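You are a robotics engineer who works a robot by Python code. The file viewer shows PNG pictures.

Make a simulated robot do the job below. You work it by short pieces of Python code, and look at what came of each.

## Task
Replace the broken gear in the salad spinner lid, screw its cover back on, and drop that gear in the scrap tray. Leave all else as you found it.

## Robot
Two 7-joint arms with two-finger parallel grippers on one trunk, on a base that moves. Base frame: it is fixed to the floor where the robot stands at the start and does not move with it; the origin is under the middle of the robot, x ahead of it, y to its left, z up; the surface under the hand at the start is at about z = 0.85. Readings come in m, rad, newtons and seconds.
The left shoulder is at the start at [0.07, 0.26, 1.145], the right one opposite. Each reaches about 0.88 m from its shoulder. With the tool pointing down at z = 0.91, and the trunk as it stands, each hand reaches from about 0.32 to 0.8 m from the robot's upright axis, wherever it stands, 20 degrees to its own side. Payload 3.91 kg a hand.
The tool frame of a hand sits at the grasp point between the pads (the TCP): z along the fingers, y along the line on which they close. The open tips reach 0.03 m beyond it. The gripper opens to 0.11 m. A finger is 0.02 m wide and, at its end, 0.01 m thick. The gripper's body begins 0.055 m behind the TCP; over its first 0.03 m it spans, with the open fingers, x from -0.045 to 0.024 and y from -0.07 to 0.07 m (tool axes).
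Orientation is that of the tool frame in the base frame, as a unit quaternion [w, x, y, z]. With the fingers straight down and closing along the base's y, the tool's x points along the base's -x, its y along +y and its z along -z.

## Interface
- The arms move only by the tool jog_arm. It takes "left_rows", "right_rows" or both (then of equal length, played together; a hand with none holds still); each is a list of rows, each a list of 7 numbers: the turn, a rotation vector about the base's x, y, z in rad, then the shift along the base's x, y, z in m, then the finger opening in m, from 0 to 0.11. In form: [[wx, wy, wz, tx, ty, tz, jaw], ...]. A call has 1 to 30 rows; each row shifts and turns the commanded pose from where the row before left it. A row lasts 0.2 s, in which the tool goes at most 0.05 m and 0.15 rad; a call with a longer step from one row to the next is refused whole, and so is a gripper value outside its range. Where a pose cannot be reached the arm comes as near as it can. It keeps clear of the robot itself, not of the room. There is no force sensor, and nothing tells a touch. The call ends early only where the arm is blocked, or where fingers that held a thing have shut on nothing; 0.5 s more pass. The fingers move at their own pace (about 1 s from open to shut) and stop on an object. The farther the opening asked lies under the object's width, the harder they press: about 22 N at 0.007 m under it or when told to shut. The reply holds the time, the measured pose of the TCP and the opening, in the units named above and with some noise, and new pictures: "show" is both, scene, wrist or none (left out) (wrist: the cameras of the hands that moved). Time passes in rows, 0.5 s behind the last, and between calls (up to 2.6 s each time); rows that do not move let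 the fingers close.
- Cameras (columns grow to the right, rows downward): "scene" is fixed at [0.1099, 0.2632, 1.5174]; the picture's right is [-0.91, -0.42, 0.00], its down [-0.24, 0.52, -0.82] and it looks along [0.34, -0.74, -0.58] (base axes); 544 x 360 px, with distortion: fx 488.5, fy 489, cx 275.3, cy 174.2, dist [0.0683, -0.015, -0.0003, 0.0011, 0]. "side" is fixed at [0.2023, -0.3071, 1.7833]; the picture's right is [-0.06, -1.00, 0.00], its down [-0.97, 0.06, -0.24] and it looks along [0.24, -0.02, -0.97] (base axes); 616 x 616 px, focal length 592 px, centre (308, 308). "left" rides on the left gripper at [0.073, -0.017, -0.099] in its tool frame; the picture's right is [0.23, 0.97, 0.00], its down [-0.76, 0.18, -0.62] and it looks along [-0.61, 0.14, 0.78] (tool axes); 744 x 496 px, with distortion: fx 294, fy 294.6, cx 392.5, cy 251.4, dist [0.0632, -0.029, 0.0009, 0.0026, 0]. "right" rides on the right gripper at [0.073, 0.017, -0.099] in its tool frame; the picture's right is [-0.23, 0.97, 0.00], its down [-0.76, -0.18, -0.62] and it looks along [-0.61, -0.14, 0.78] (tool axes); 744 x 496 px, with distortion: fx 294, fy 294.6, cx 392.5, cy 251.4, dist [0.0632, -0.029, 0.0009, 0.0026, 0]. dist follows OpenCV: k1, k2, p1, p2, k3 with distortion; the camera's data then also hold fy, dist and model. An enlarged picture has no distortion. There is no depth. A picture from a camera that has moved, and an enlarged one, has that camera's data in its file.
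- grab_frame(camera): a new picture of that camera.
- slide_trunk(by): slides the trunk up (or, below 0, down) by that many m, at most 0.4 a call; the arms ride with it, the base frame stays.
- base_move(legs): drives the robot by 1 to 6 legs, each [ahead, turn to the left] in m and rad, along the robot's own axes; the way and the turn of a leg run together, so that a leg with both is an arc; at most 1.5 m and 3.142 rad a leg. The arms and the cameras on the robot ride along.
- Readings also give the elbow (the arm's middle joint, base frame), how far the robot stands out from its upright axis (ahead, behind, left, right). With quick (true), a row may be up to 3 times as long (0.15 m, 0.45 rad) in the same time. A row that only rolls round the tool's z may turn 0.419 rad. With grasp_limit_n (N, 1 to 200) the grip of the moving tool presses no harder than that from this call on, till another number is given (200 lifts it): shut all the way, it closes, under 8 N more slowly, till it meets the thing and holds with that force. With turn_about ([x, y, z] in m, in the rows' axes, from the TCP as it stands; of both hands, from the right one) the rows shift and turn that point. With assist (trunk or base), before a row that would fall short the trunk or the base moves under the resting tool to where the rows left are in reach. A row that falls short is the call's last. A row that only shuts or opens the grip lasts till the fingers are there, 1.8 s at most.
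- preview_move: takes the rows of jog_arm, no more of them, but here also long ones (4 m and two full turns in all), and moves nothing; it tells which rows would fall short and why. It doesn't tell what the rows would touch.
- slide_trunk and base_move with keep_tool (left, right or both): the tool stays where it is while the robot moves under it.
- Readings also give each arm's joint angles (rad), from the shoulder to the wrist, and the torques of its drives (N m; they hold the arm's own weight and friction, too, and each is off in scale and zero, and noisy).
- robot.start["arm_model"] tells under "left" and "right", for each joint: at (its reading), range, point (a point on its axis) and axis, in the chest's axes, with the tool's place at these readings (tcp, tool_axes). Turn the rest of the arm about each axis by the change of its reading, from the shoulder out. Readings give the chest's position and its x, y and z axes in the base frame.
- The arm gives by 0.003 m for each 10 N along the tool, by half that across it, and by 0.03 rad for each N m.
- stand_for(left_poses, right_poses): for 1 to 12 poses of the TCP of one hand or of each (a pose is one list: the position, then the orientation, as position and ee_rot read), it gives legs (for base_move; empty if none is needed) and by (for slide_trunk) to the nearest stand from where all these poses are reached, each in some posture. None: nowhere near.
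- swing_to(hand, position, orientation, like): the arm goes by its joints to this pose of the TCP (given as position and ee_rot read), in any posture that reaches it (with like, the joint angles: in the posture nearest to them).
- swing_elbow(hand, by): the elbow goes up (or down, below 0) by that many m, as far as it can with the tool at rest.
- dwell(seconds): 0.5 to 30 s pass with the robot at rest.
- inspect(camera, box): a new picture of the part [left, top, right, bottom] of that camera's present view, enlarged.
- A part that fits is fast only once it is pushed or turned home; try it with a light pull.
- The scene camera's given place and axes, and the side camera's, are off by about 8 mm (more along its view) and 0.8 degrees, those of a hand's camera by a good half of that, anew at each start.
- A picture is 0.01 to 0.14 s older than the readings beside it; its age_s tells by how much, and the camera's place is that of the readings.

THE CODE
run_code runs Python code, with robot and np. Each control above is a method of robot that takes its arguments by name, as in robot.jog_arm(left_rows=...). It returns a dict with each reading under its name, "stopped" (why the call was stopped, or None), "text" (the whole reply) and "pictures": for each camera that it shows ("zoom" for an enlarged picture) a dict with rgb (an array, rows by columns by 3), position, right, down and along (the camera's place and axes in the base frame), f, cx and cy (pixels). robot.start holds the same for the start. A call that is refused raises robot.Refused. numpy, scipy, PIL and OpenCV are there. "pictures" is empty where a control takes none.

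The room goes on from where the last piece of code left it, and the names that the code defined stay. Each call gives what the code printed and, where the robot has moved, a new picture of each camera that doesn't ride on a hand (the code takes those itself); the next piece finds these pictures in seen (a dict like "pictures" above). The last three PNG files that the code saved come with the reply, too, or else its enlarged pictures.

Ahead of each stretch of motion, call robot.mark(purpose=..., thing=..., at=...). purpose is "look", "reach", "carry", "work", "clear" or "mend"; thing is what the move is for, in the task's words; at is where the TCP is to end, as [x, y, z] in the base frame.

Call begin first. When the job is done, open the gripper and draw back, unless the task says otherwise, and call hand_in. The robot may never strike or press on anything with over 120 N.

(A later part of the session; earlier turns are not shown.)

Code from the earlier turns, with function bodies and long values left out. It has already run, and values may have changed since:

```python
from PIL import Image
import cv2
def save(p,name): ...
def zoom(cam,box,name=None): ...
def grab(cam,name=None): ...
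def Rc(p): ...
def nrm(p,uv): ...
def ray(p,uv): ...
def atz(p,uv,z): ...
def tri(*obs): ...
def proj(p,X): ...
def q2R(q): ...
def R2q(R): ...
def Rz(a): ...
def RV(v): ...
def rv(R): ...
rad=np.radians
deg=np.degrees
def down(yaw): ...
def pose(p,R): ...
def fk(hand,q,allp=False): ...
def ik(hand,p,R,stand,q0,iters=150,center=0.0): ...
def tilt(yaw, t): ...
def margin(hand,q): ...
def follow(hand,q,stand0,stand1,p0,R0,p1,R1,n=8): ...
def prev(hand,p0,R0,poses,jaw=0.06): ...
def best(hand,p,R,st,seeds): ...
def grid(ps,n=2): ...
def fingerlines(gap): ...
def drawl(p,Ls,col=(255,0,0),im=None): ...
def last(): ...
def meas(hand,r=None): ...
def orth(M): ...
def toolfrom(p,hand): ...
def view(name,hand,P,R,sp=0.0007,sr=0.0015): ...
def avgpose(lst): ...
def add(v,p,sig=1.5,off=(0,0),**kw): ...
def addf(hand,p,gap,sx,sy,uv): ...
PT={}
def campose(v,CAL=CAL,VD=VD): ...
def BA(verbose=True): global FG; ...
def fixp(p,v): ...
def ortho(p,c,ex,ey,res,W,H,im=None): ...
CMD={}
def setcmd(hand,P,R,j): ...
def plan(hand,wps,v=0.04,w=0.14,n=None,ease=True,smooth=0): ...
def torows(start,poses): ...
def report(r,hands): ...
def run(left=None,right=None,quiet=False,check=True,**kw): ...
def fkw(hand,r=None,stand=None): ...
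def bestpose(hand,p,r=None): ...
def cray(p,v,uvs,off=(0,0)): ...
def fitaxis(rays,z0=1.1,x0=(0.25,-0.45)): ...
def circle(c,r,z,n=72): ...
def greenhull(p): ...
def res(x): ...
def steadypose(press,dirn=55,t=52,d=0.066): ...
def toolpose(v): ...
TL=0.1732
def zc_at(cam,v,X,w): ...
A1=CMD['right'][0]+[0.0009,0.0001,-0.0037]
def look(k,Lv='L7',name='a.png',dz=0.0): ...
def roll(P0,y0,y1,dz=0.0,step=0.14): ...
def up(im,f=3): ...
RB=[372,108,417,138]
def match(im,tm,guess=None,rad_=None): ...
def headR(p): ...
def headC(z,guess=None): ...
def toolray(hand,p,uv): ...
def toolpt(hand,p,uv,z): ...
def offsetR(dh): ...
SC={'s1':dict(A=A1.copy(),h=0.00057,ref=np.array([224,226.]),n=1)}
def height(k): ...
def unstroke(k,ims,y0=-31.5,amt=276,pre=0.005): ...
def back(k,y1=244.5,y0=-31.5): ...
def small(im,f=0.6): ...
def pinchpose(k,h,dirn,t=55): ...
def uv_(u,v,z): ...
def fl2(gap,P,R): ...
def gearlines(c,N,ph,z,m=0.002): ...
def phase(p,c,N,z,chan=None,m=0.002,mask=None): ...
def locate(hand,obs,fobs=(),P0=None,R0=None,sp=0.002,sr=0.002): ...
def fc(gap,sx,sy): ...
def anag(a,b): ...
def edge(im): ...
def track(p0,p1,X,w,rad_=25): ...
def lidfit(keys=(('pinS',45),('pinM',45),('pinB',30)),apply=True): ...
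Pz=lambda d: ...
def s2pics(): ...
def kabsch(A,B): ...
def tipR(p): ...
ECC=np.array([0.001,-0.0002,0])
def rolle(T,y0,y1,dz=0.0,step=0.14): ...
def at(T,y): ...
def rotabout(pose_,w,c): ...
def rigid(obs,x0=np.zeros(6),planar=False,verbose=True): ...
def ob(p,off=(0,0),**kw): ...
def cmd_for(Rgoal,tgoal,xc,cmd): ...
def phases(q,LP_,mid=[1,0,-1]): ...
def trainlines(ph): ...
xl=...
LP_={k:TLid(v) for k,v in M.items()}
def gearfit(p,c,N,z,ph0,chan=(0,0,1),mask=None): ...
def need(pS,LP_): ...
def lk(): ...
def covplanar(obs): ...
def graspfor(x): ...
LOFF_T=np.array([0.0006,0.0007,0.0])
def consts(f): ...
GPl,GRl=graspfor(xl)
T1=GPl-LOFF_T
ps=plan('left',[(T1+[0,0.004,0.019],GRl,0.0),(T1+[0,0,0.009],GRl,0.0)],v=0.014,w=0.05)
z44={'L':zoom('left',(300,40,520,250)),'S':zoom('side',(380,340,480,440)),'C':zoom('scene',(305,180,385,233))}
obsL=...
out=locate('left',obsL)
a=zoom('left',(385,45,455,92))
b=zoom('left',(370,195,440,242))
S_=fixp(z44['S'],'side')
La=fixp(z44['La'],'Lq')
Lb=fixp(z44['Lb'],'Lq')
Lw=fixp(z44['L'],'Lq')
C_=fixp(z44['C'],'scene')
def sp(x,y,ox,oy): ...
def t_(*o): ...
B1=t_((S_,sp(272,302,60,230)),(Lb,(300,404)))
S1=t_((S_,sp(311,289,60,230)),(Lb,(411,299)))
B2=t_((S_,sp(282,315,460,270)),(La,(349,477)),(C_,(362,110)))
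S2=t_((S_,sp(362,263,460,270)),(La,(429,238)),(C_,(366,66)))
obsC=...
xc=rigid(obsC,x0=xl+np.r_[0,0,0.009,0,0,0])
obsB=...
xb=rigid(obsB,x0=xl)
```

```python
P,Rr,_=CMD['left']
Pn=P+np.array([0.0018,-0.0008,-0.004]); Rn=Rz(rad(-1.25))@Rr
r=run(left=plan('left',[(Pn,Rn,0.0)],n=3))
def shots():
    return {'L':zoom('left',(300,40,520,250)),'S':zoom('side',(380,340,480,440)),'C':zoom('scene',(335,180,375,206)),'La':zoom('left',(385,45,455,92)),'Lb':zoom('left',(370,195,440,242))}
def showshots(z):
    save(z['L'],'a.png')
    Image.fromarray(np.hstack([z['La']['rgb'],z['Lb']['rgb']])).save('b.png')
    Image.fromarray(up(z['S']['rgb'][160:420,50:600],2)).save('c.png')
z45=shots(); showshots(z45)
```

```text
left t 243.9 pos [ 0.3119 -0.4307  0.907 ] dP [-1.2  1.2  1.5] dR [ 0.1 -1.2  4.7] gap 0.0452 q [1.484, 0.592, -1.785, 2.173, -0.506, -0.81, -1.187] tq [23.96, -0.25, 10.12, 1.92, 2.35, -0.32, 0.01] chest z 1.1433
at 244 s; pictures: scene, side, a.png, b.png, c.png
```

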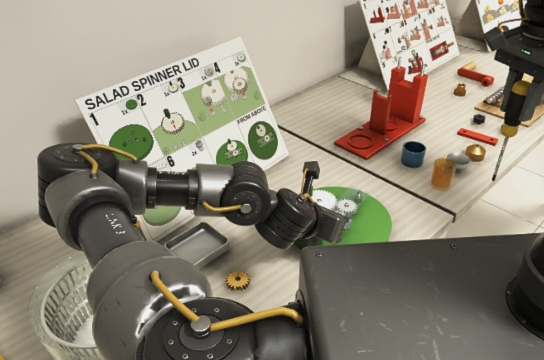

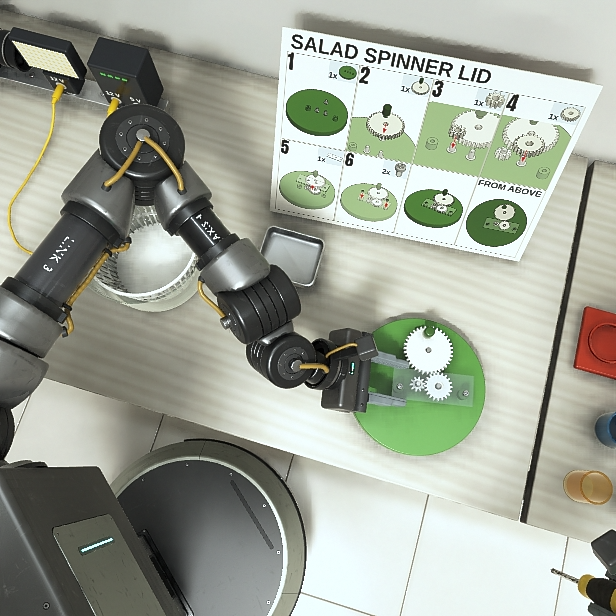

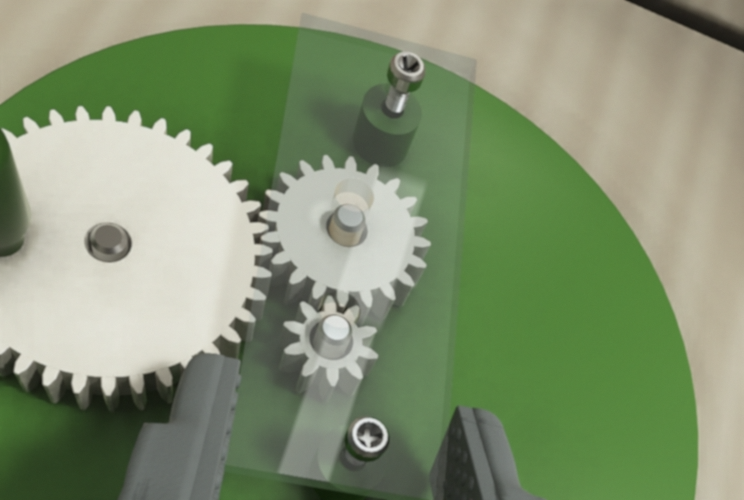

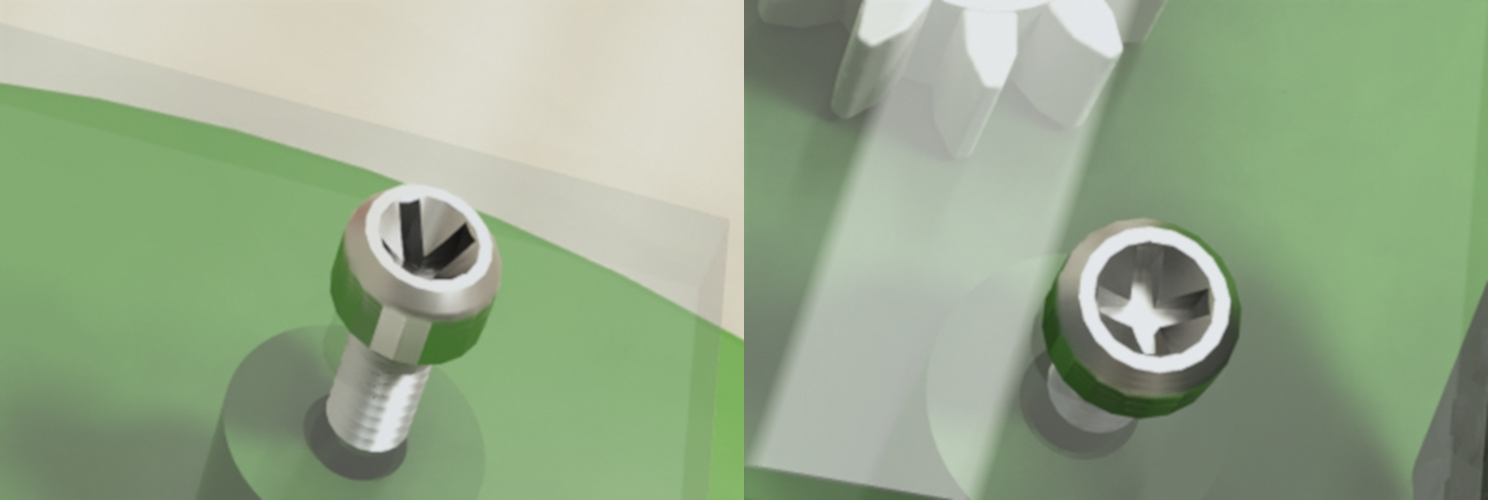

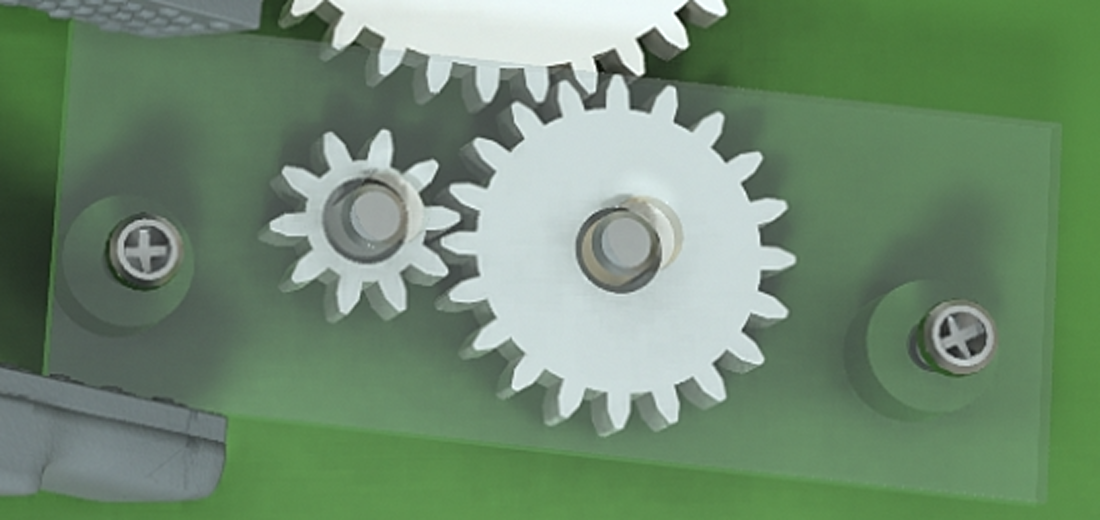

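```python
b1_,b2_=B1[0],tri((S_,sp(282,315,460,270)),(La,(349,477)))[0]
def meas2(z,pinB,pinS,pinM,b1,b2,s1S,s2S,s1L=(411,299),s2L=(429,238)):
    o=locate('left',[(z['L'],pinB,LP_['pinB']),(z['L'],pinS,LP_['pinS']),(z['L'],pinM,LP_['pinM']),(z['La'],b2,b2_),(z['Lb'],b1,b1_)])
    view('Lq2','left',*o)
    S=fixp(z['S'],'side'); A=fixp(z['La'],'Lq2'); B=fixp(z['Lb'],'Lq2')
    f=lambda u:((u[0]+.5)/2-.5+50,(u[1]+.5)/2-.5+160)
    s1=tri((S,f(s1S)),(B,s1L)); s2=tri((S,f(s2S)),(A,s2L))
    print('s1-b1',(s1[0]-b1_)*1000,s1[1]*1000); print('s2-b2',(s2[0]-b2_)*1000,s2[1]*1000)
meas2(z45,(108,236),(336,326),(350,215),(336,401),(356,437),(149,250),(962,336))
```

```text
locate d [-0.6   1.21  0.52 -0.95  0.81  0.7 ] res [ 1.   1.7 -1.4  2.3 -0.7  1.9  0.2 -0.9  0.1 -0.3]
s1-b1 [-0.4669 -0.4494 14.0957] [0.1638 0.1638]
s2-b2 [-0.3432 -0.0186 13.9502] [0.0432 0.0432]
at 244 s; pictures: none, as the robot has not moved
```

```python
P,Rr,_=CMD['left']
r=run(left=plan('left',[(P+np.array([0.0004,0.0002,-0.0062]),Rr,0.0)],n=5))
z46=shots(); showshots(z46)
```

```text
left t 245.3 pos [ 0.3135 -0.4305  0.9016] dP [-0.   1.2  2.3] dR [-1.6  0.8 -1. ] gap 0.0452 q [1.461, 0.599, -1.784, 2.166, -0.475, -0.812, -1.229] tq [23.13, 2.25, 7.61, 1.55, 1.03, -0.26, 0.0] chest z 1.1433
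at 245 s; pictures: scene, side, a.png, b.png, c.png
```

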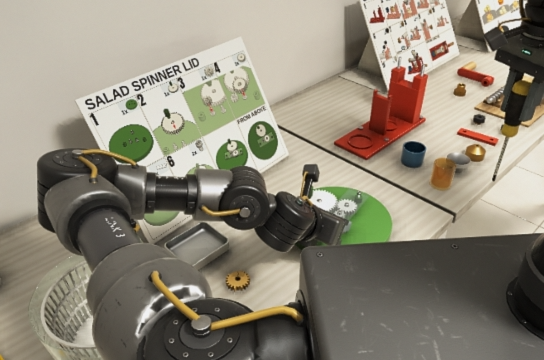

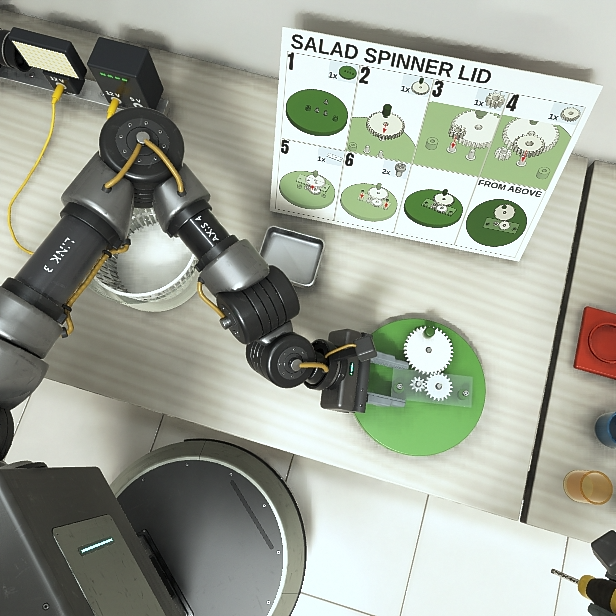

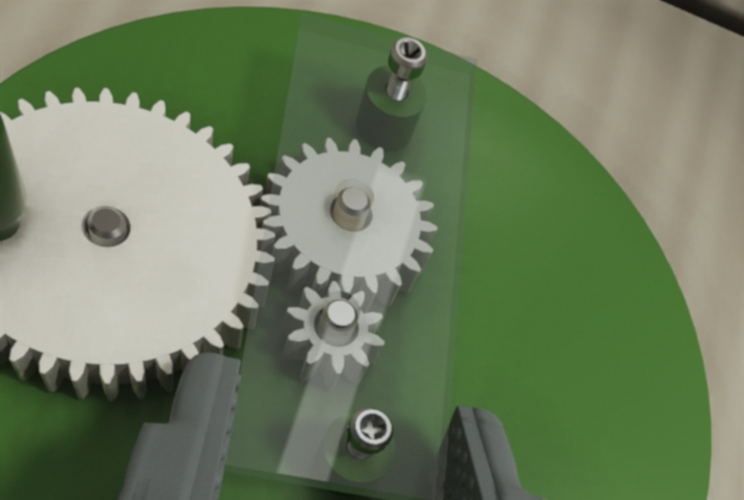

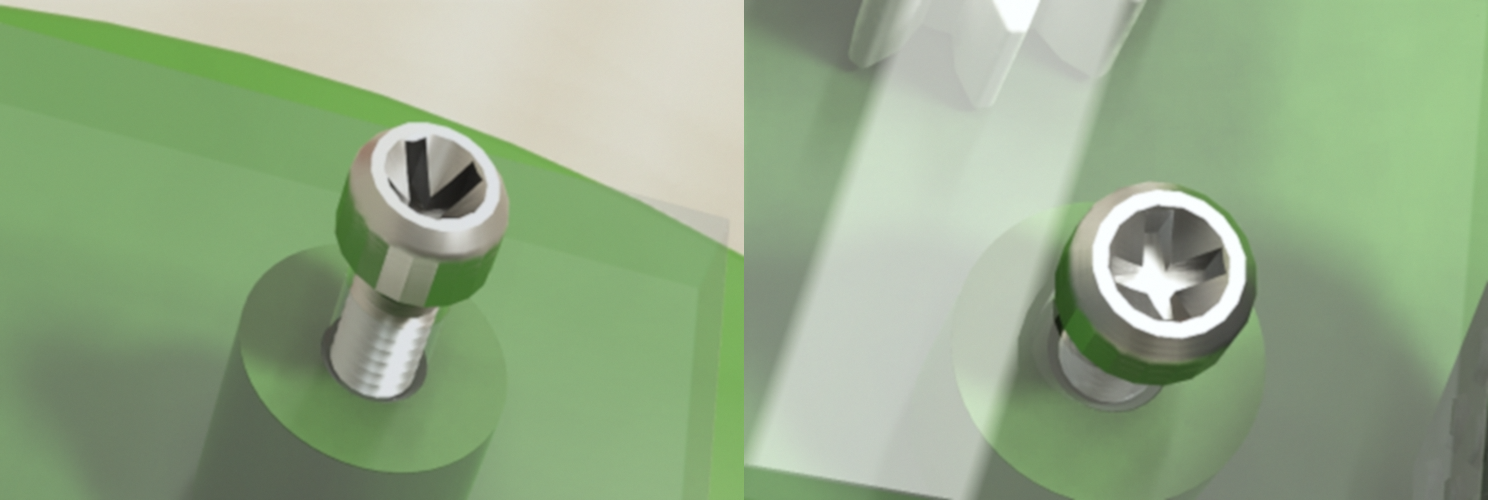

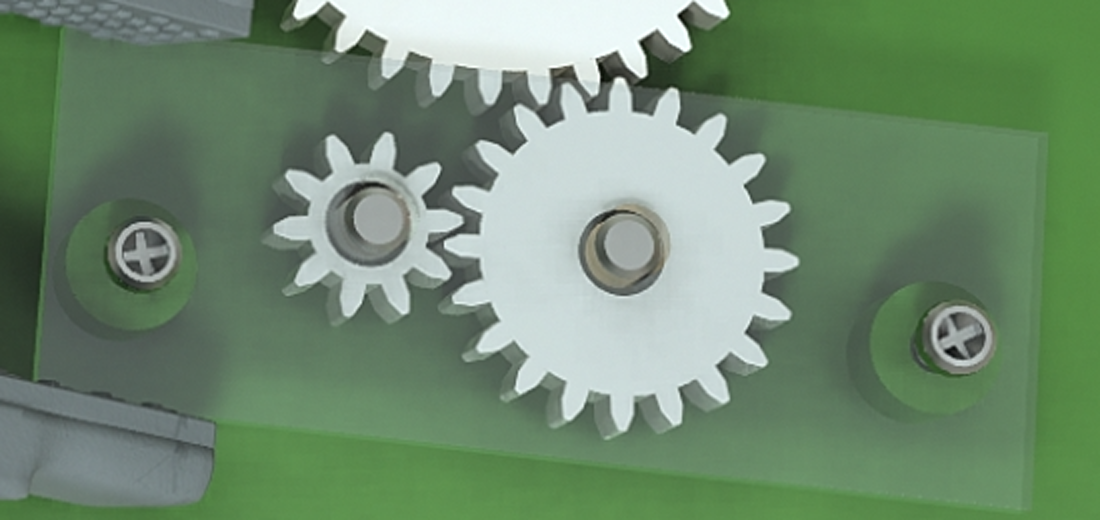

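```python
S=fixp(z46['S'],'side')
f=lambda u:((u[0]+.5)/2-.5+50,(u[1]+.5)/2-.5+160)
s1p=atz(S,f((145,253)),0.8958); s2p=atz(S,f((961,336)),0.8958)
print(s1p,s2p)
from scipy.ndimage import map_coordinates
def cross_angle(S,c):
    g=S['rgb'].astype(float).mean(2); sc=[]
    for a in np.arange(0,90,1.0):
        pts=[c+r*np.array([np.cos(rad(a+90*k)),np.sin(rad(a+90*k)),0]) for k in range(4) for r in (0.0011,0.0014,0.0017,0.002)]
        uv=np.array([proj(S,p) for p in pts]).reshape(-1,2)
        sc.append(map_coordinates(g,[uv[:,1],uv[:,0]],order=1).mean())
    sc=np.array(sc); w=np.exp(1j*rad(np.arange(90)*4.0))
    return np.argmax(sc), (deg(np.angle((sc*w).sum()))/4)%90
for c in (s1p,s2p): print(cross_angle(S,c-[0,0,0.002]))
zc=zoom('side',(320,310,420,410)); save(zc,'a.png')
zd=zoom('scene',(270,140,390,220)); save(zd,'b.png')
print(z46['L']['position'], z46['L']['along'])
```

```text
[ 0.3042 -0.4481  0.8958] [ 0.2882 -0.5448  0.8958]
(np.int64(2), np.float64(5.572968532889369))
(np.int64(19), np.float64(20.782452076807832))
[ 0.3368 -0.3973  1.0166] [-0.1939 -0.2625 -0.9453]
at 245 s; pictures: a.png, b.png
```

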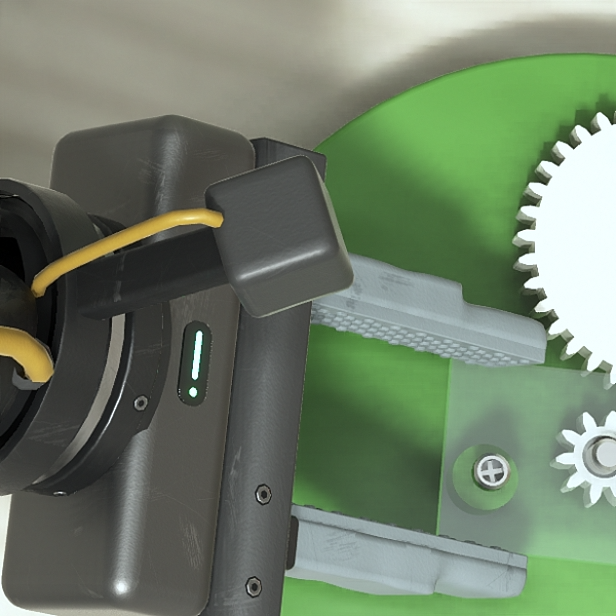

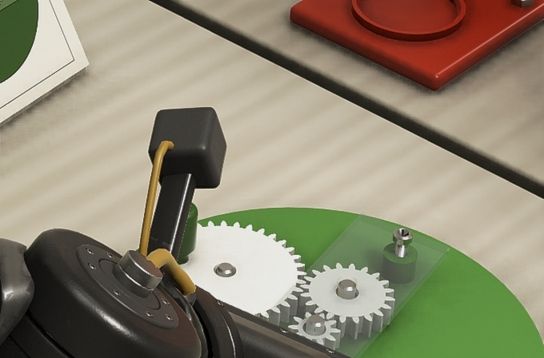

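```python
Zc=fixp(zc,'side')
for uv,z in [((352,285),1.018),((255,317),1.04),((335,272),1.045),((285,308),1.015)]:
    X=atz(Zc,uv,z); print(X,np.linalg.norm(X[:2]-s1p[:2]))
print(ECC,TL,A1,tipR)
print(SC['s1']['A'],PT['s1'],SC['s2']['A'],PT['s2'])
print(at(np.array([0.2882,-0.5448,1.08]),189))
y0=189.0
T2=np.array([s2p[0]+0.0005,s2p[1],1.0662+0.0031+0.005])
Pa,Ra=at(T2,y0)[:2]
ps=plan('right',[(Pa+[-0.03,-0.008,0.035],down(195),0.0),(Pa+[0,0,0.012],Ra,0.0),(Pa,Ra,0.0)],v=0.03)
print(len(ps)); print([np.round(p[0],4).tolist() for p in ps])
print(prev('right',CMD['right'][0],CMD['right'][1],[(p[0],p[1]) for p in ps],0.0))
```

```text
[ 0.331  -0.4034  1.018 ] 0.05207158062520079
[ 0.3219 -0.3804  1.04  ] 0.07000900868754487
[ 0.3293 -0.3968  1.045 ] 0.057050712417030205
[ 0.3275 -0.3892  1.015 ] 0.06326125754435742
[ 0.001  -0.0002  0.    ] 0.1732 [ 0.3151 -0.4521  1.0662] <function tipR at 0x7f0b261b0180>
[ 0.3151 -0.4521  1.0662] [ 0.3139 -0.4521  0.893 ] [ 0.281  -0.5438  1.0662] [ 0.2804 -0.5441  0.8931]
[array([ 0.2872, -0.5452,  1.08  ]), array([[ 0.9877,  0.1564,  0.    ],
       [ 0.1564, -0.9877,  0.    ],
       [ 0.    ,  0.    , -1.    ]]), 0.0]
10
[[0.0642, -0.6061, 1.1286], [0.0927, -0.5983, 1.1257], [0.1212, -0.5905, 1.1229], [0.1497, -0.5827, 1.1201], [0.1782, -0.5749, 1.1172], [0.2067, -0.5671, 1.1144], [0.2352, -0.5593, 1.1116], [0.2625, -0.5519, 1.1057], [0.2856, -0.5457, 1.088], [0.2878, -0.5451, 1.0743]]
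{'stopped': None, 'text': 'every row is in reach', 'every row is in reach': '', 'pictures': {}}
at 245 s; pictures: scene, side
```

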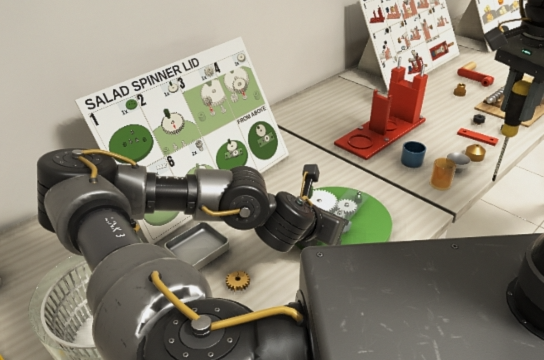

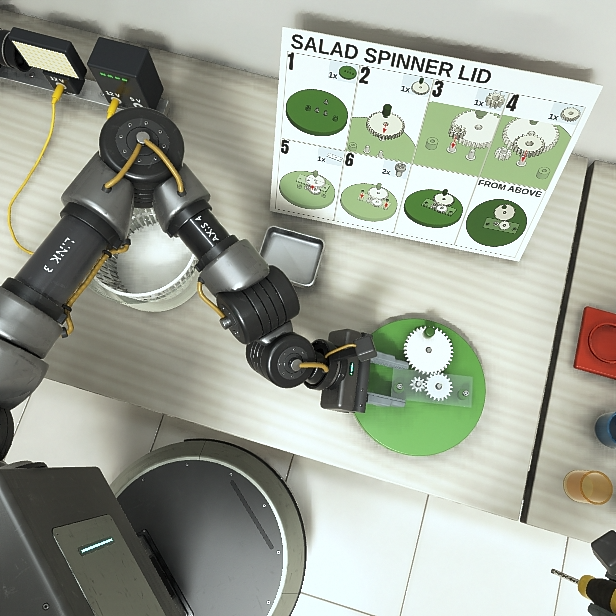

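```python
robot.mark(purpose='reach',thing='cover screw (far)',at=[float(Pa[0]),float(Pa[1]),1.0656])
ps=ps[:-1]+[[Pa+[0,0,0.005],Ra,0.0],[Pa+[0,0,0.0],Ra,0.0],[Pa+[0,0,-0.002],Ra,0.0]]
r=run(right=ps)
def shotsS(k):
    z={'L':zoom('left',(385,35,455,82) if k=='s2' else (370,190,440,237)),'R':zoom('right',tuple(RB)),'C':zc_at('scene','scene',(s2p if k=='s2' else s1p)+[0,0,0.002],30)}
    return z
def showS(z,name='a.png'):
    L=z['L']['rgb'][:,170:620]; Rr_=z['R']['rgb'][:500,150:600]; C=z['C']['rgb']
    C=C[:500,60:480]
    H=max(L.shape[0],Rr_.shape[0],C.shape[0])
    pad=lambda a:np.pad(a,((0,H-a.shape[0]),(0,0),(0,0)))
    Image.fromarray(np.hstack([pad(L),pad(Rr_),pad(C)])).save(name)
z47=shotsS('s2'); showS(z47)
print(offsetR(0.003)[:3])
```

```text
right t 248.0 pos [ 0.2884 -0.5426  1.0718] dP [ 0.6  2.5 -0.5] dR [-6.  -0.5 -0.9] gap 0.0292 q [2.155, -0.232, -2.318, 0.925, -1.199, 0.967, -1.655] tq [19.51, 5.27, 0.17, -3.95, 0.2, -0.15, -0.29] chest z 1.1435
(array([-0.0008,  0.0001,  0.    ]), np.float64(0.07641165055557429), array([348., 245.]))
at 248 s; pictures: scene, side, a.png
```

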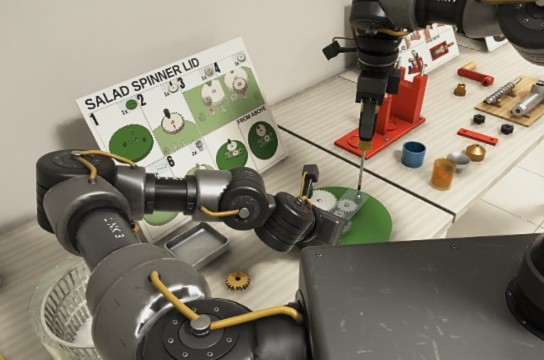

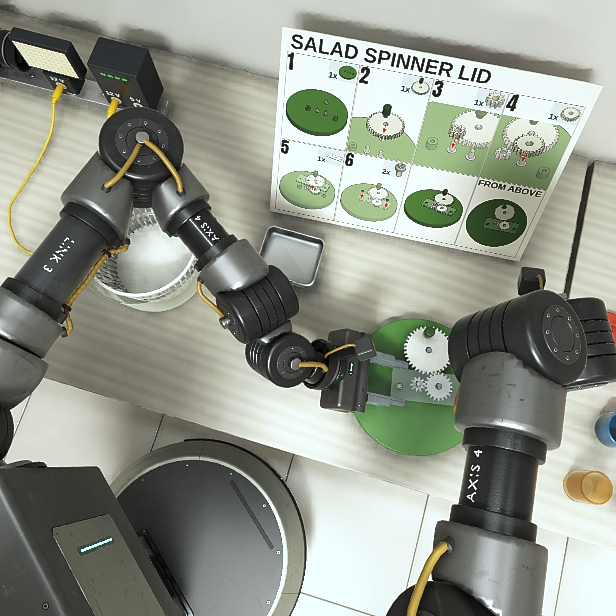

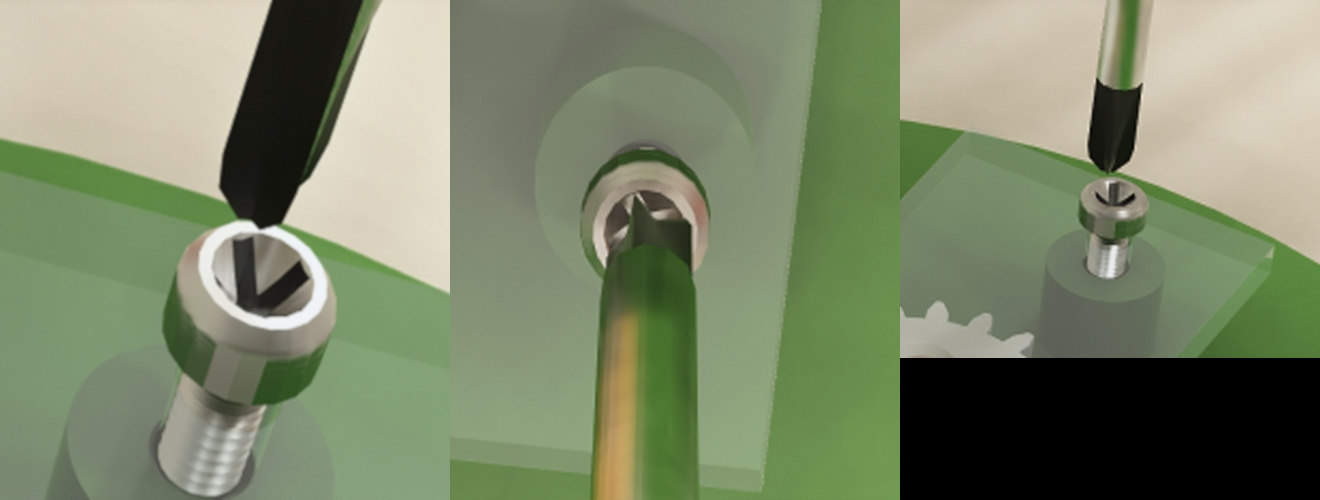

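```python
o=locate('left',[(z46['L'],(108,220),LP_['pinB']+[-0.0003,-0.0004,0]),(z46['L'],(341,312),LP_['pinS']+[-0.0004,-0.0004,0]),(z46['L'],(354,197),LP_['pinM']+[-0.0004,-0.0004,0]),(z46['La'],(374,357),b2_+[-0.0004,-0.0004,0]),(z46['Lb'],(364,352),b1_+[-0.0004,-0.0004,0])])
view('Lh','left',*o)
Lz=fixp(z47['L'],'Lh'); Cz=fixp(z47['C'],'scene')
tp=tri((Lz,(435,229)),(Cz,(268,172))); hd=tri((Lz,(433,275)),(Cz,(273,192)))
print(tp,hd,(hd[0]-tp[0])*1000)
# height of the heads over the cover from the left camera (reference: heads resting on the cover while carried)
def hfrom(pref,uref,pnow,unow,X):
    A=fixp(pref,'Lh'); B=fixp(pnow,'Lh')
    X0=atz(A,uref,X[2]); best=None
    hs=np.linspace(-0.001,0.005,601); e=[np.linalg.norm(np.ravel(proj(B,X0+[0,0,h]))-unow) for h in hs]
    return hs[np.argmin(e)]*1000,min(e),X0
print(hfrom(z45['La'],(429,238),z47['L'],np.array([433,275]),[0,0,0.8927]))
print(hfrom(z45['Lb'],(411,299),z46['Lb'],np.array([425,263]),[0,0,0.8927]))
print(z47['L']['rgb'].shape,z47['L']['f'],z47['L']['cx'],z47['L']['cy'],z45['La']['cx'],z45['La']['cy'])
```

```text
locate d [-0.86  1.46  1.56 -0.25  0.5   1.15] res [-1.6  1.2 -1.3  1.7 -0.4  3.1  0.2 -0.4  0.5 -0.5]
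(array([ 0.2891, -0.5439,  0.9002]), array([0., 0.])) (array([ 0.2882, -0.5445,  0.8968]), array([0.0001, 0.0001])) [-0.9228 -0.5493 -3.3481]
(np.float64(3.87), np.float64(18.347305750519702), array([ 0.2871, -0.5447,  0.8927]))
(np.float64(4.07), np.float64(8.635027449235377), array([ 0.3039, -0.4477,  0.8927]))
(500, 744, 3) 3180.1 83.4 2289.4 83.3 2183.5
at 248 s; pictures: none, as the robot has not moved
```

```python
robot.mark(purpose='work',thing='cover screw (far)',at=[0.288,-0.545,1.061])
P,Rr,_=CMD['right']
P1=P+np.array([-0.0010,-0.0005,-0.002]); P2=P1.copy(); P2[2]=1.0690-0.005
r=run(right=[[P1,Rr,0.0],[P1+[0,0,-0.002],Rr,0.0],[P2+[0,0,0.002],Rr,0.0],[P2,Rr,0.0]])
z48=shotsS('s2'); showS(z48)
```

```text
right t 249.2 pos [ 0.2877 -0.5451  1.0663] dP [0.9 0.5 2.3] dR [-5.8 -2.5 -0.9] gap 0.0292 q [2.147, -0.216, -2.295, 0.949, -1.197, 0.935, -1.642] tq [17.04, 4.21, 0.0, -3.31, 0.17, -0.2, -0.27] chest z 1.1455
at 249 s; pictures: scene, side, a.png
```

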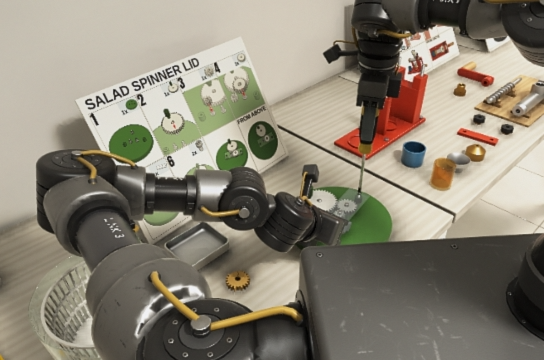

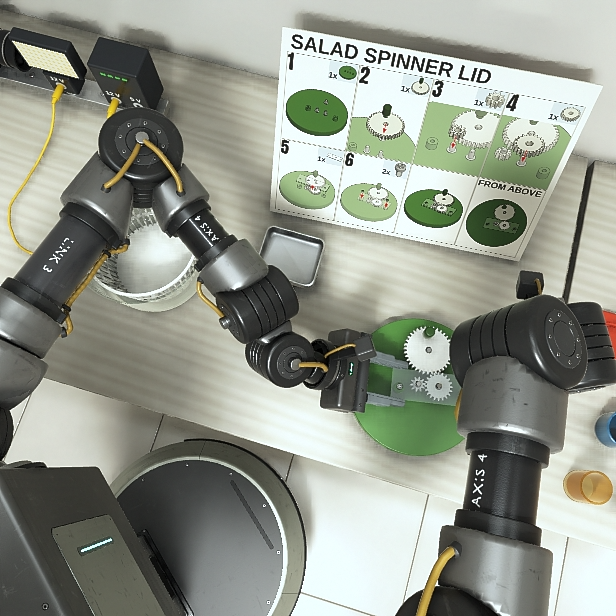

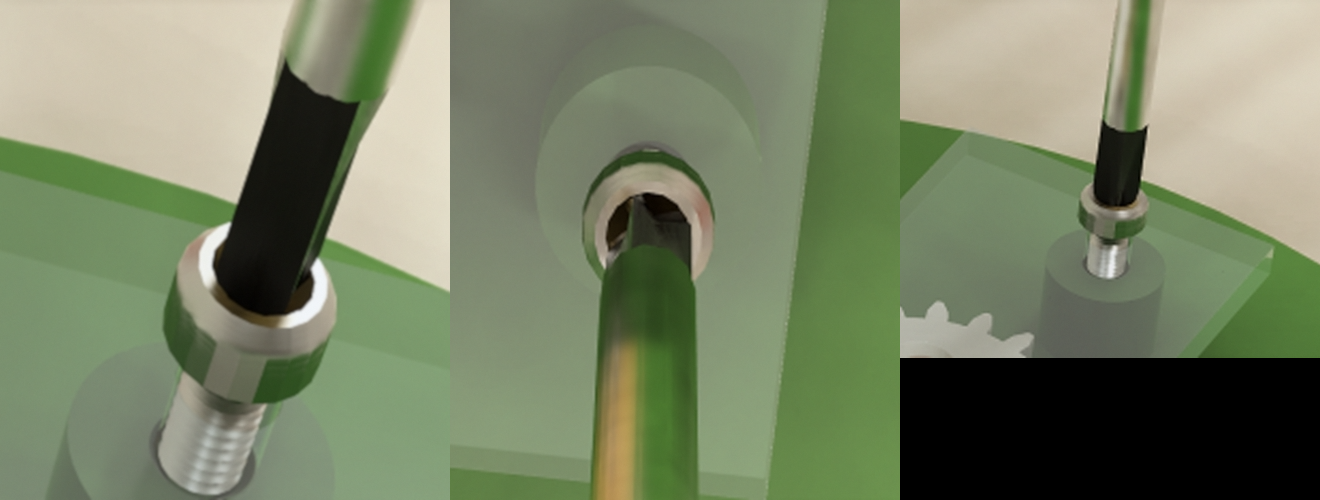

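```python
def tipT():
    P,Rr,_=CMD['right']; return P+Rr@ECC
def psi():
    Rr=CMD['right'][1]; return deg(np.arctan2(-Rr[1,0],-Rr[0,0]))
print(psi(),at(tipT(),189)[0],CMD['right'][0])
ps=rolle(tipT(),189,-31.5,dz=-0.0008,step=0.14)
print(len(ps))
r=run(right=ps)
z49=shotsS('s2'); showS(z49)
```

```text
-171.00000000000003 [ 0.2868 -0.5456  1.064 ] [ 0.2868 -0.5456  1.064 ]
28
right t 255.1 pos [ 0.2892 -0.5441  1.0657] dP [0.5 1.5 2.5] dR [-1.6 -5.8 -5.2] gap 0.0292 q [2.114, -0.227, -2.25, 0.876, -1.297, 0.909, 2.121] tq [16.66, 3.97, -0.1, -2.9, 0.1, -0.02, -0.23] chest z 1.1455
at 255 s; pictures: scene, side, a.png
```

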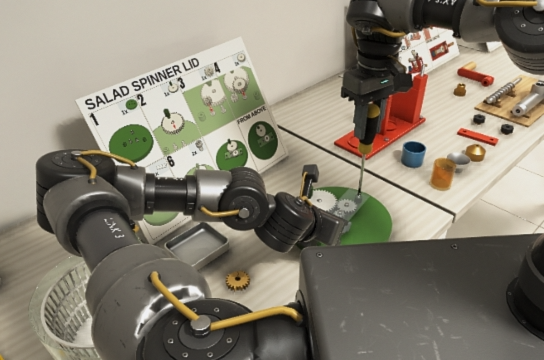

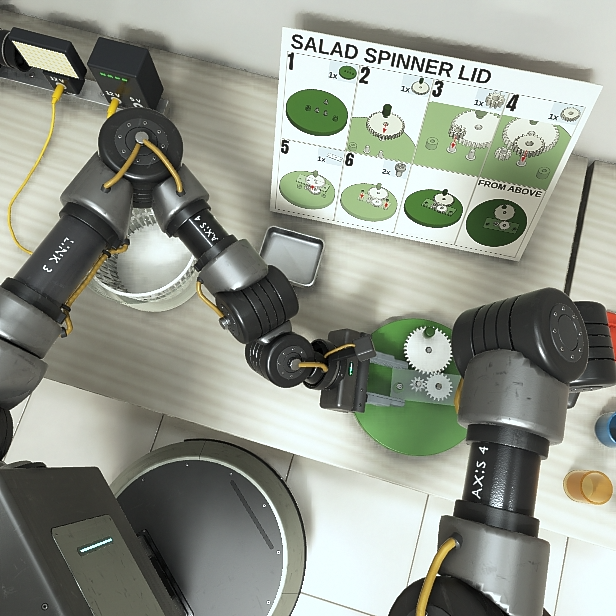

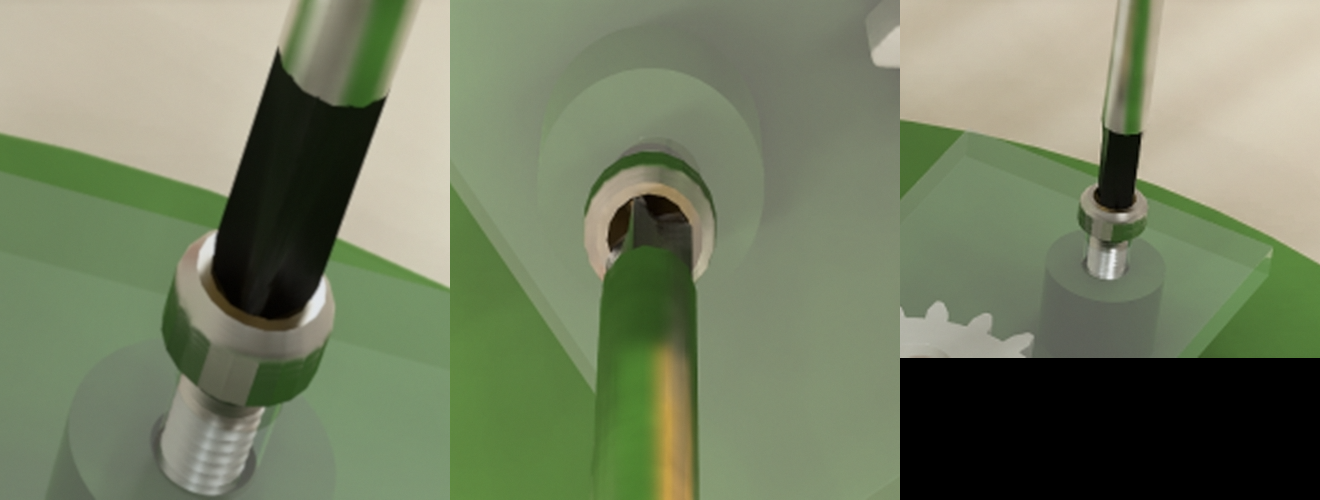

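```python
def mt(im,tm,box):
    x0,y0,x1,y1=box
    s=cv2.matchTemplate(im[y0:y1,x0:x1].astype(np.float32),tm.astype(np.float32),cv2.TM_CCOEFF_NORMED)
    y,x=np.unravel_index(np.argmax(s),s.shape)
    def sub(a,b,c): 
        d=a-2*b+c
        return 0 if d==0 else 0.5*(a-c)/d
    dx=sub(s[y,x-1],s[y,x],s[y,x+1]) if 0<x<s.shape[1]-1 else 0
    dy=sub(s[y-1,x],s[y,x],s[y+1,x]) if 0<y<s.shape[0]-1 else 0
    return np.array([x0+x+dx,y0+y+dy]),s[y,x]
TMc=z48['C']['rgb'][208:243,234:312].copy()
def h_s2(z):
    u,s=mt(z['C']['rgb'],TMc,(200,190,350,300)); return 3.9-(u[1]-208)/6.0,u,s
print(h_s2(z48),h_s2(z49))
ST={'s2':{'ztop':1.0690-0.00045,'turn':220.5}}
def rewind(k,y0=-31.5,y1=244.5):
    T=tipT(); T[2]=ST[k]['ztop']+0.003
    ps=[at(T-[0,0,0.003],y0),at(T,y0)]+rolle(T,y0,y1,0.0,step=0.40)
    r=run(right=ps,quick=True,quiet=True)
    e,s,t=offsetR(0.0032)[:3]
    print('rewind: e',np.round(e*1000,2),'sc %.3f'%s,'tip',t,'q7',r['right_joint angles'][6],'tq7',r['right_joint torques'][6],r['stopped'])
    return e
e=rewind('s2')
z50=shotsS('s2'); showS(z50); print(h_s2(z50))
```

```text
(np.float64(3.896755682552854), array([234.0001, 208.0195]), np.float32(1.0)) (np.float64(3.4108633674681186), array([233.4954, 210.9348]), np.float32(0.9511864))
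rewind: e [0.37 1.32 0.  ] sc 0.075 tip [348.5 247. ] q7 -2.375 tq7 -0.33 None
(np.float64(3.4978178282578787), array([233.3826, 210.4131]), np.float32(0.93958646))
at 259 s; pictures: scene, side, a.png
```

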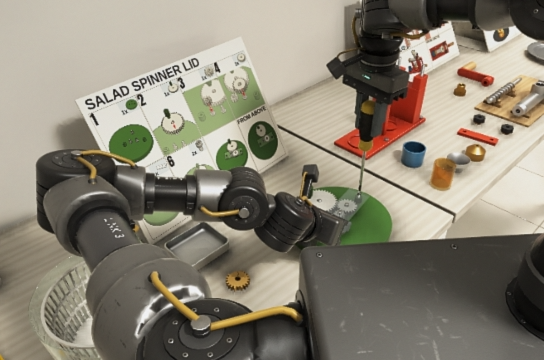

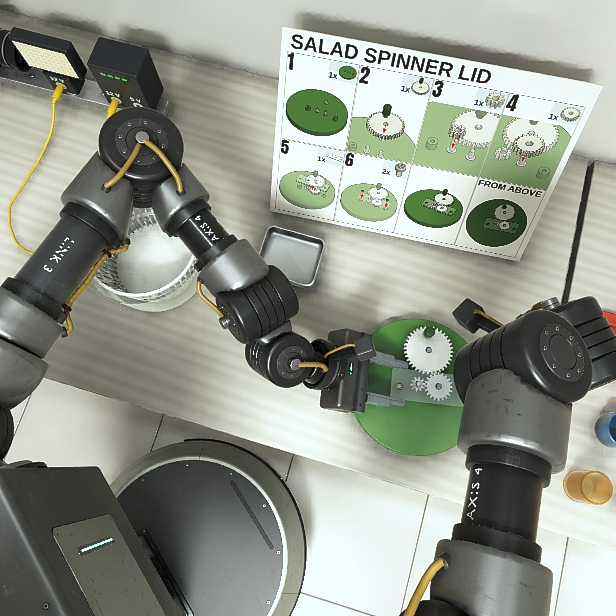

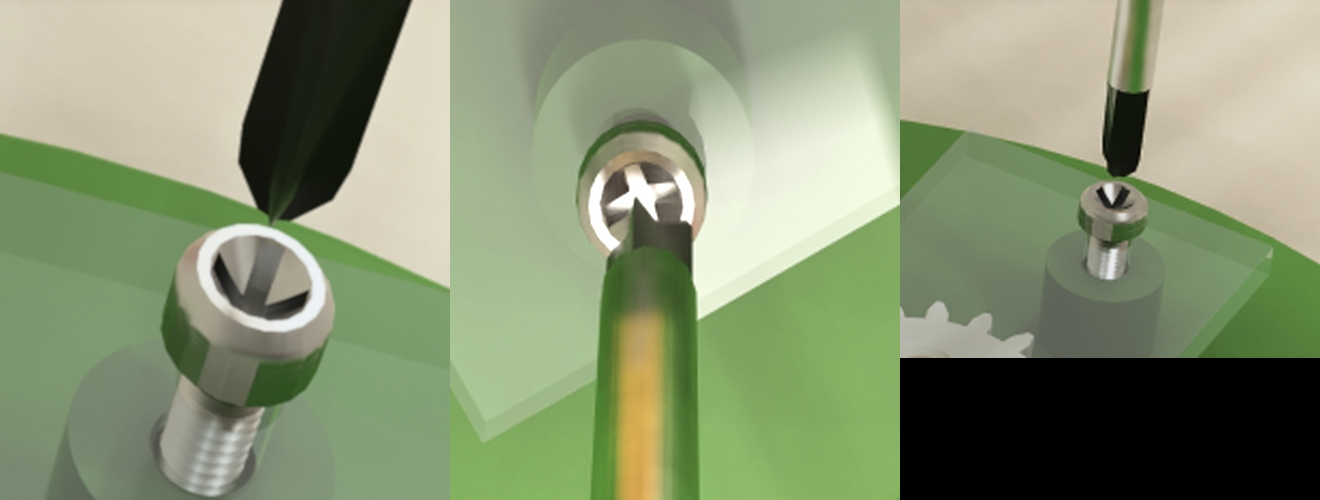

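```python
def seat(k,e,y=244.5,pre=0.005):
    assert np.linalg.norm(e)<0.004
    T=tipT()+np.r_[e[:2],0]; zt=ST[k]['ztop']
    pts=[np.r_[T[:2],zt+0.0015],np.r_[T[:2],zt-0.001],np.r_[T[:2],zt-pre+0.0015],np.r_[T[:2],zt-pre]]
    return [at(p,y) for p in pts],pts[-1]
def stroke(k,e,y0=244.5,y1=-31.5,pre=0.005,step=0.24):
    ps,T=seat(k,e,y0,pre)
    d=0.0008*(y0-y1-6)/360
    ps=ps+[at(T,y0-2)]+rolle(T,y0-2,y1,-d,step=step)
    r=run(right=ps,quick=True,quiet=True)
    ST[k]['ztop']-=d; ST[k]['turn']+=y0-y1-6
    Pm,Rm=meas('right')
    print('stroke: turn',ST[k]['turn'],'dP',np.round((Pm-CMD['right'][0])*1000,1),'dR',np.round(rv(Rm@CMD['right'][1].T)*1000,1),'tq',r['right_joint torques'],'gap',r['right_finger_gap'],r['left_finger_gap'],r['stopped'])
    return r
r=stroke('s2',e)
z51=shotsS('s2'); showS(z51); print(h_s2(z51))
```

```text
stroke: turn 490.5 dP [-0.9  1.   1.1] dR [-1.1 -3.9 -9.6] tq [19.36, 3.92, 0.13, -3.39, 0.03, 0.4, -0.33] gap 0.0292 0.0452 None
(np.float64(2.8435183157523474), array([232.9742, 214.3389]), np.float32(0.9620957))
at 264 s; pictures: scene, side, a.png
```

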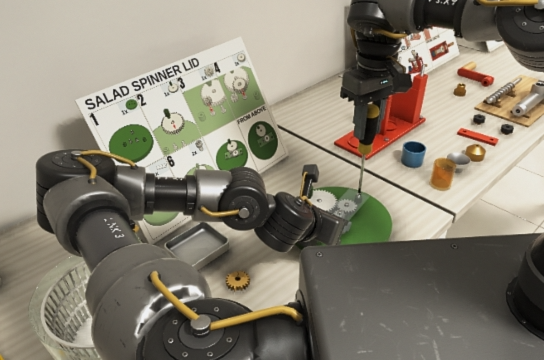

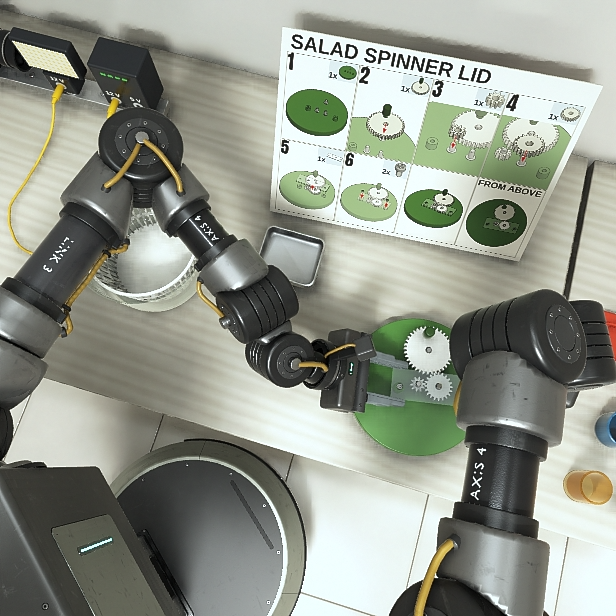

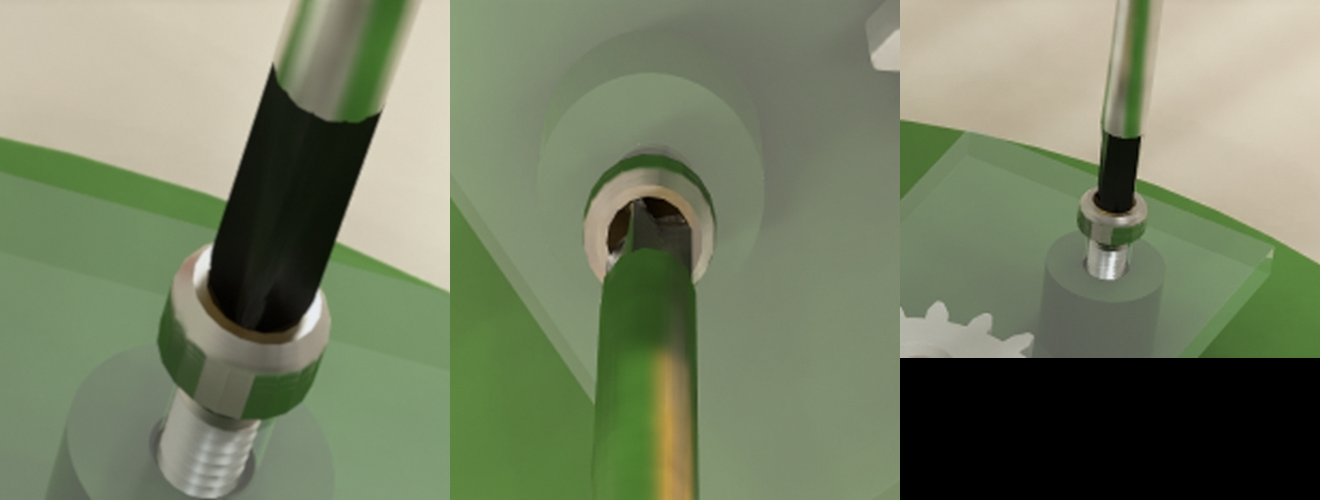

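```python
hprev=2.84
for i in range(3):
    e=rewind('s2')
    r=stroke('s2',e)
    zz=shotsS('s2'); h,u,s=h_s2(zz); print(h,u,s)
    if abs(hprev-0.6-h)>0.25 or abs(r['right_joint torques'][6]+0.28)>0.15: break
    hprev=h
z52=zz; showS(z52)
```

```text
rewind: e [ 0.75 -0.73  0.  ] sc 0.075 tip [348.5 249. ] q7 -2.4 tq7 -0.2 None
stroke: turn 760.5 dP [-0.7  1.2  1.6] dR [-1.4  2.5  5. ] tq [19.89, 4.07, 0.62, -4.07, 0.37, -0.03, -0.37] gap 0.0292 0.0452 None
2.270344065129757 [232.6341 217.7779] 0.9045643
rewind: e [-0.74 -0.11  0.  ] sc 0.079 tip [348. 246.] q7 -2.377 tq7 -0.22 None
stroke: turn 1030.5 dP [-0.1  0.7  1.9] dR [-3.9  1.1  0.6] tq [18.85, 4.13, 0.63, -3.6, 0.03, -0.12, -0.39] gap 0.0292 0.0452 None
1.719777057816585 [232.1279 221.0813] 0.8638442
rewind: e [0.12 1.11 0.  ] sc 0.078 tip [348.5 247. ] q7 -2.346 tq7 -0.3 None
stroke: turn 1300.5 dP [1.7 0.  2.8] dR [-1.9  0.5 -1.3] tq [18.71, 3.66, 0.79, -2.99, 0.1, 0.43, -0.42] gap 0.0292 0.0452 None
1.2914508074522018 [231.9904 223.6513] 0.83873576
at 292 s; pictures: scene, side, a.png
```

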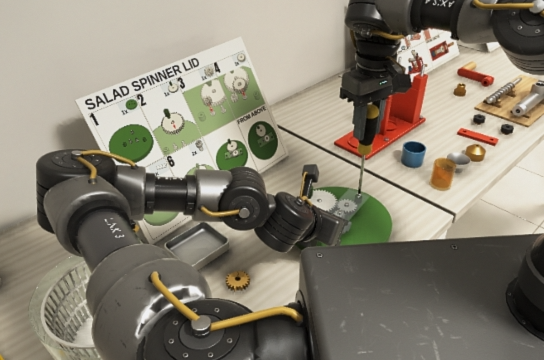

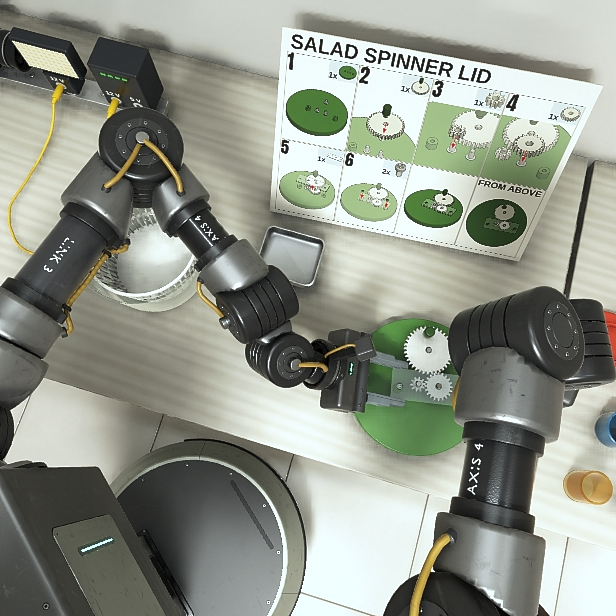

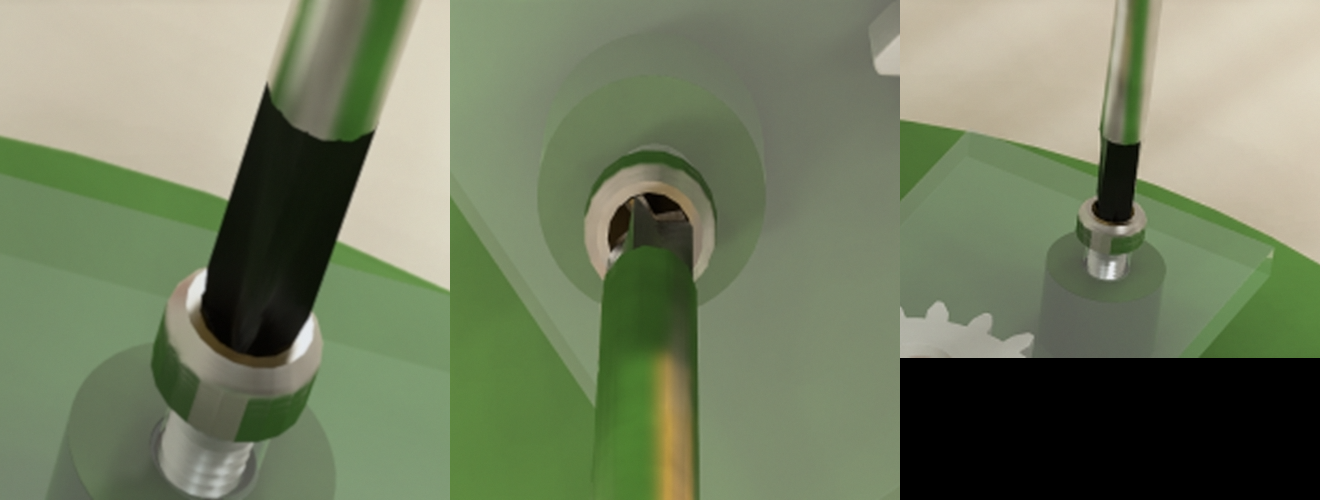

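```python
Cz=fixp(z52['C'],'scene'); print(np.ravel(proj(Cz,s2p+[0,0,0.001]))-np.ravel(proj(Cz,s2p)))
a=zoom('left',(385,45,455,92))
Az=fixp(a,'Lh'); print(np.ravel(proj(Az,s2p+[0,0,-0.003]))-np.ravel(proj(Az,s2p-[0,0,0.004])))
def sidebyside(ims,x0,x1,y0,y1,f=2,name='a.png',lines=()):
    out=np.hstack([up(np.ascontiguousarray(i[y0:y1,x0:x1]),f) for i in ims]).copy()
    for y in lines: out[int((y-y0)*f),::4]=(255,0,0)
    Image.fromarray(out).save(name)
sidebyside([z45['La']['rgb'],a['rgb'],z46['La']['rgb']],290,540,100,480,2,lines=(365,))
```

```text
[ 0.763  -5.9005]
[  5.1165 -15.1454]
at 292 s; pictures: a.png
```

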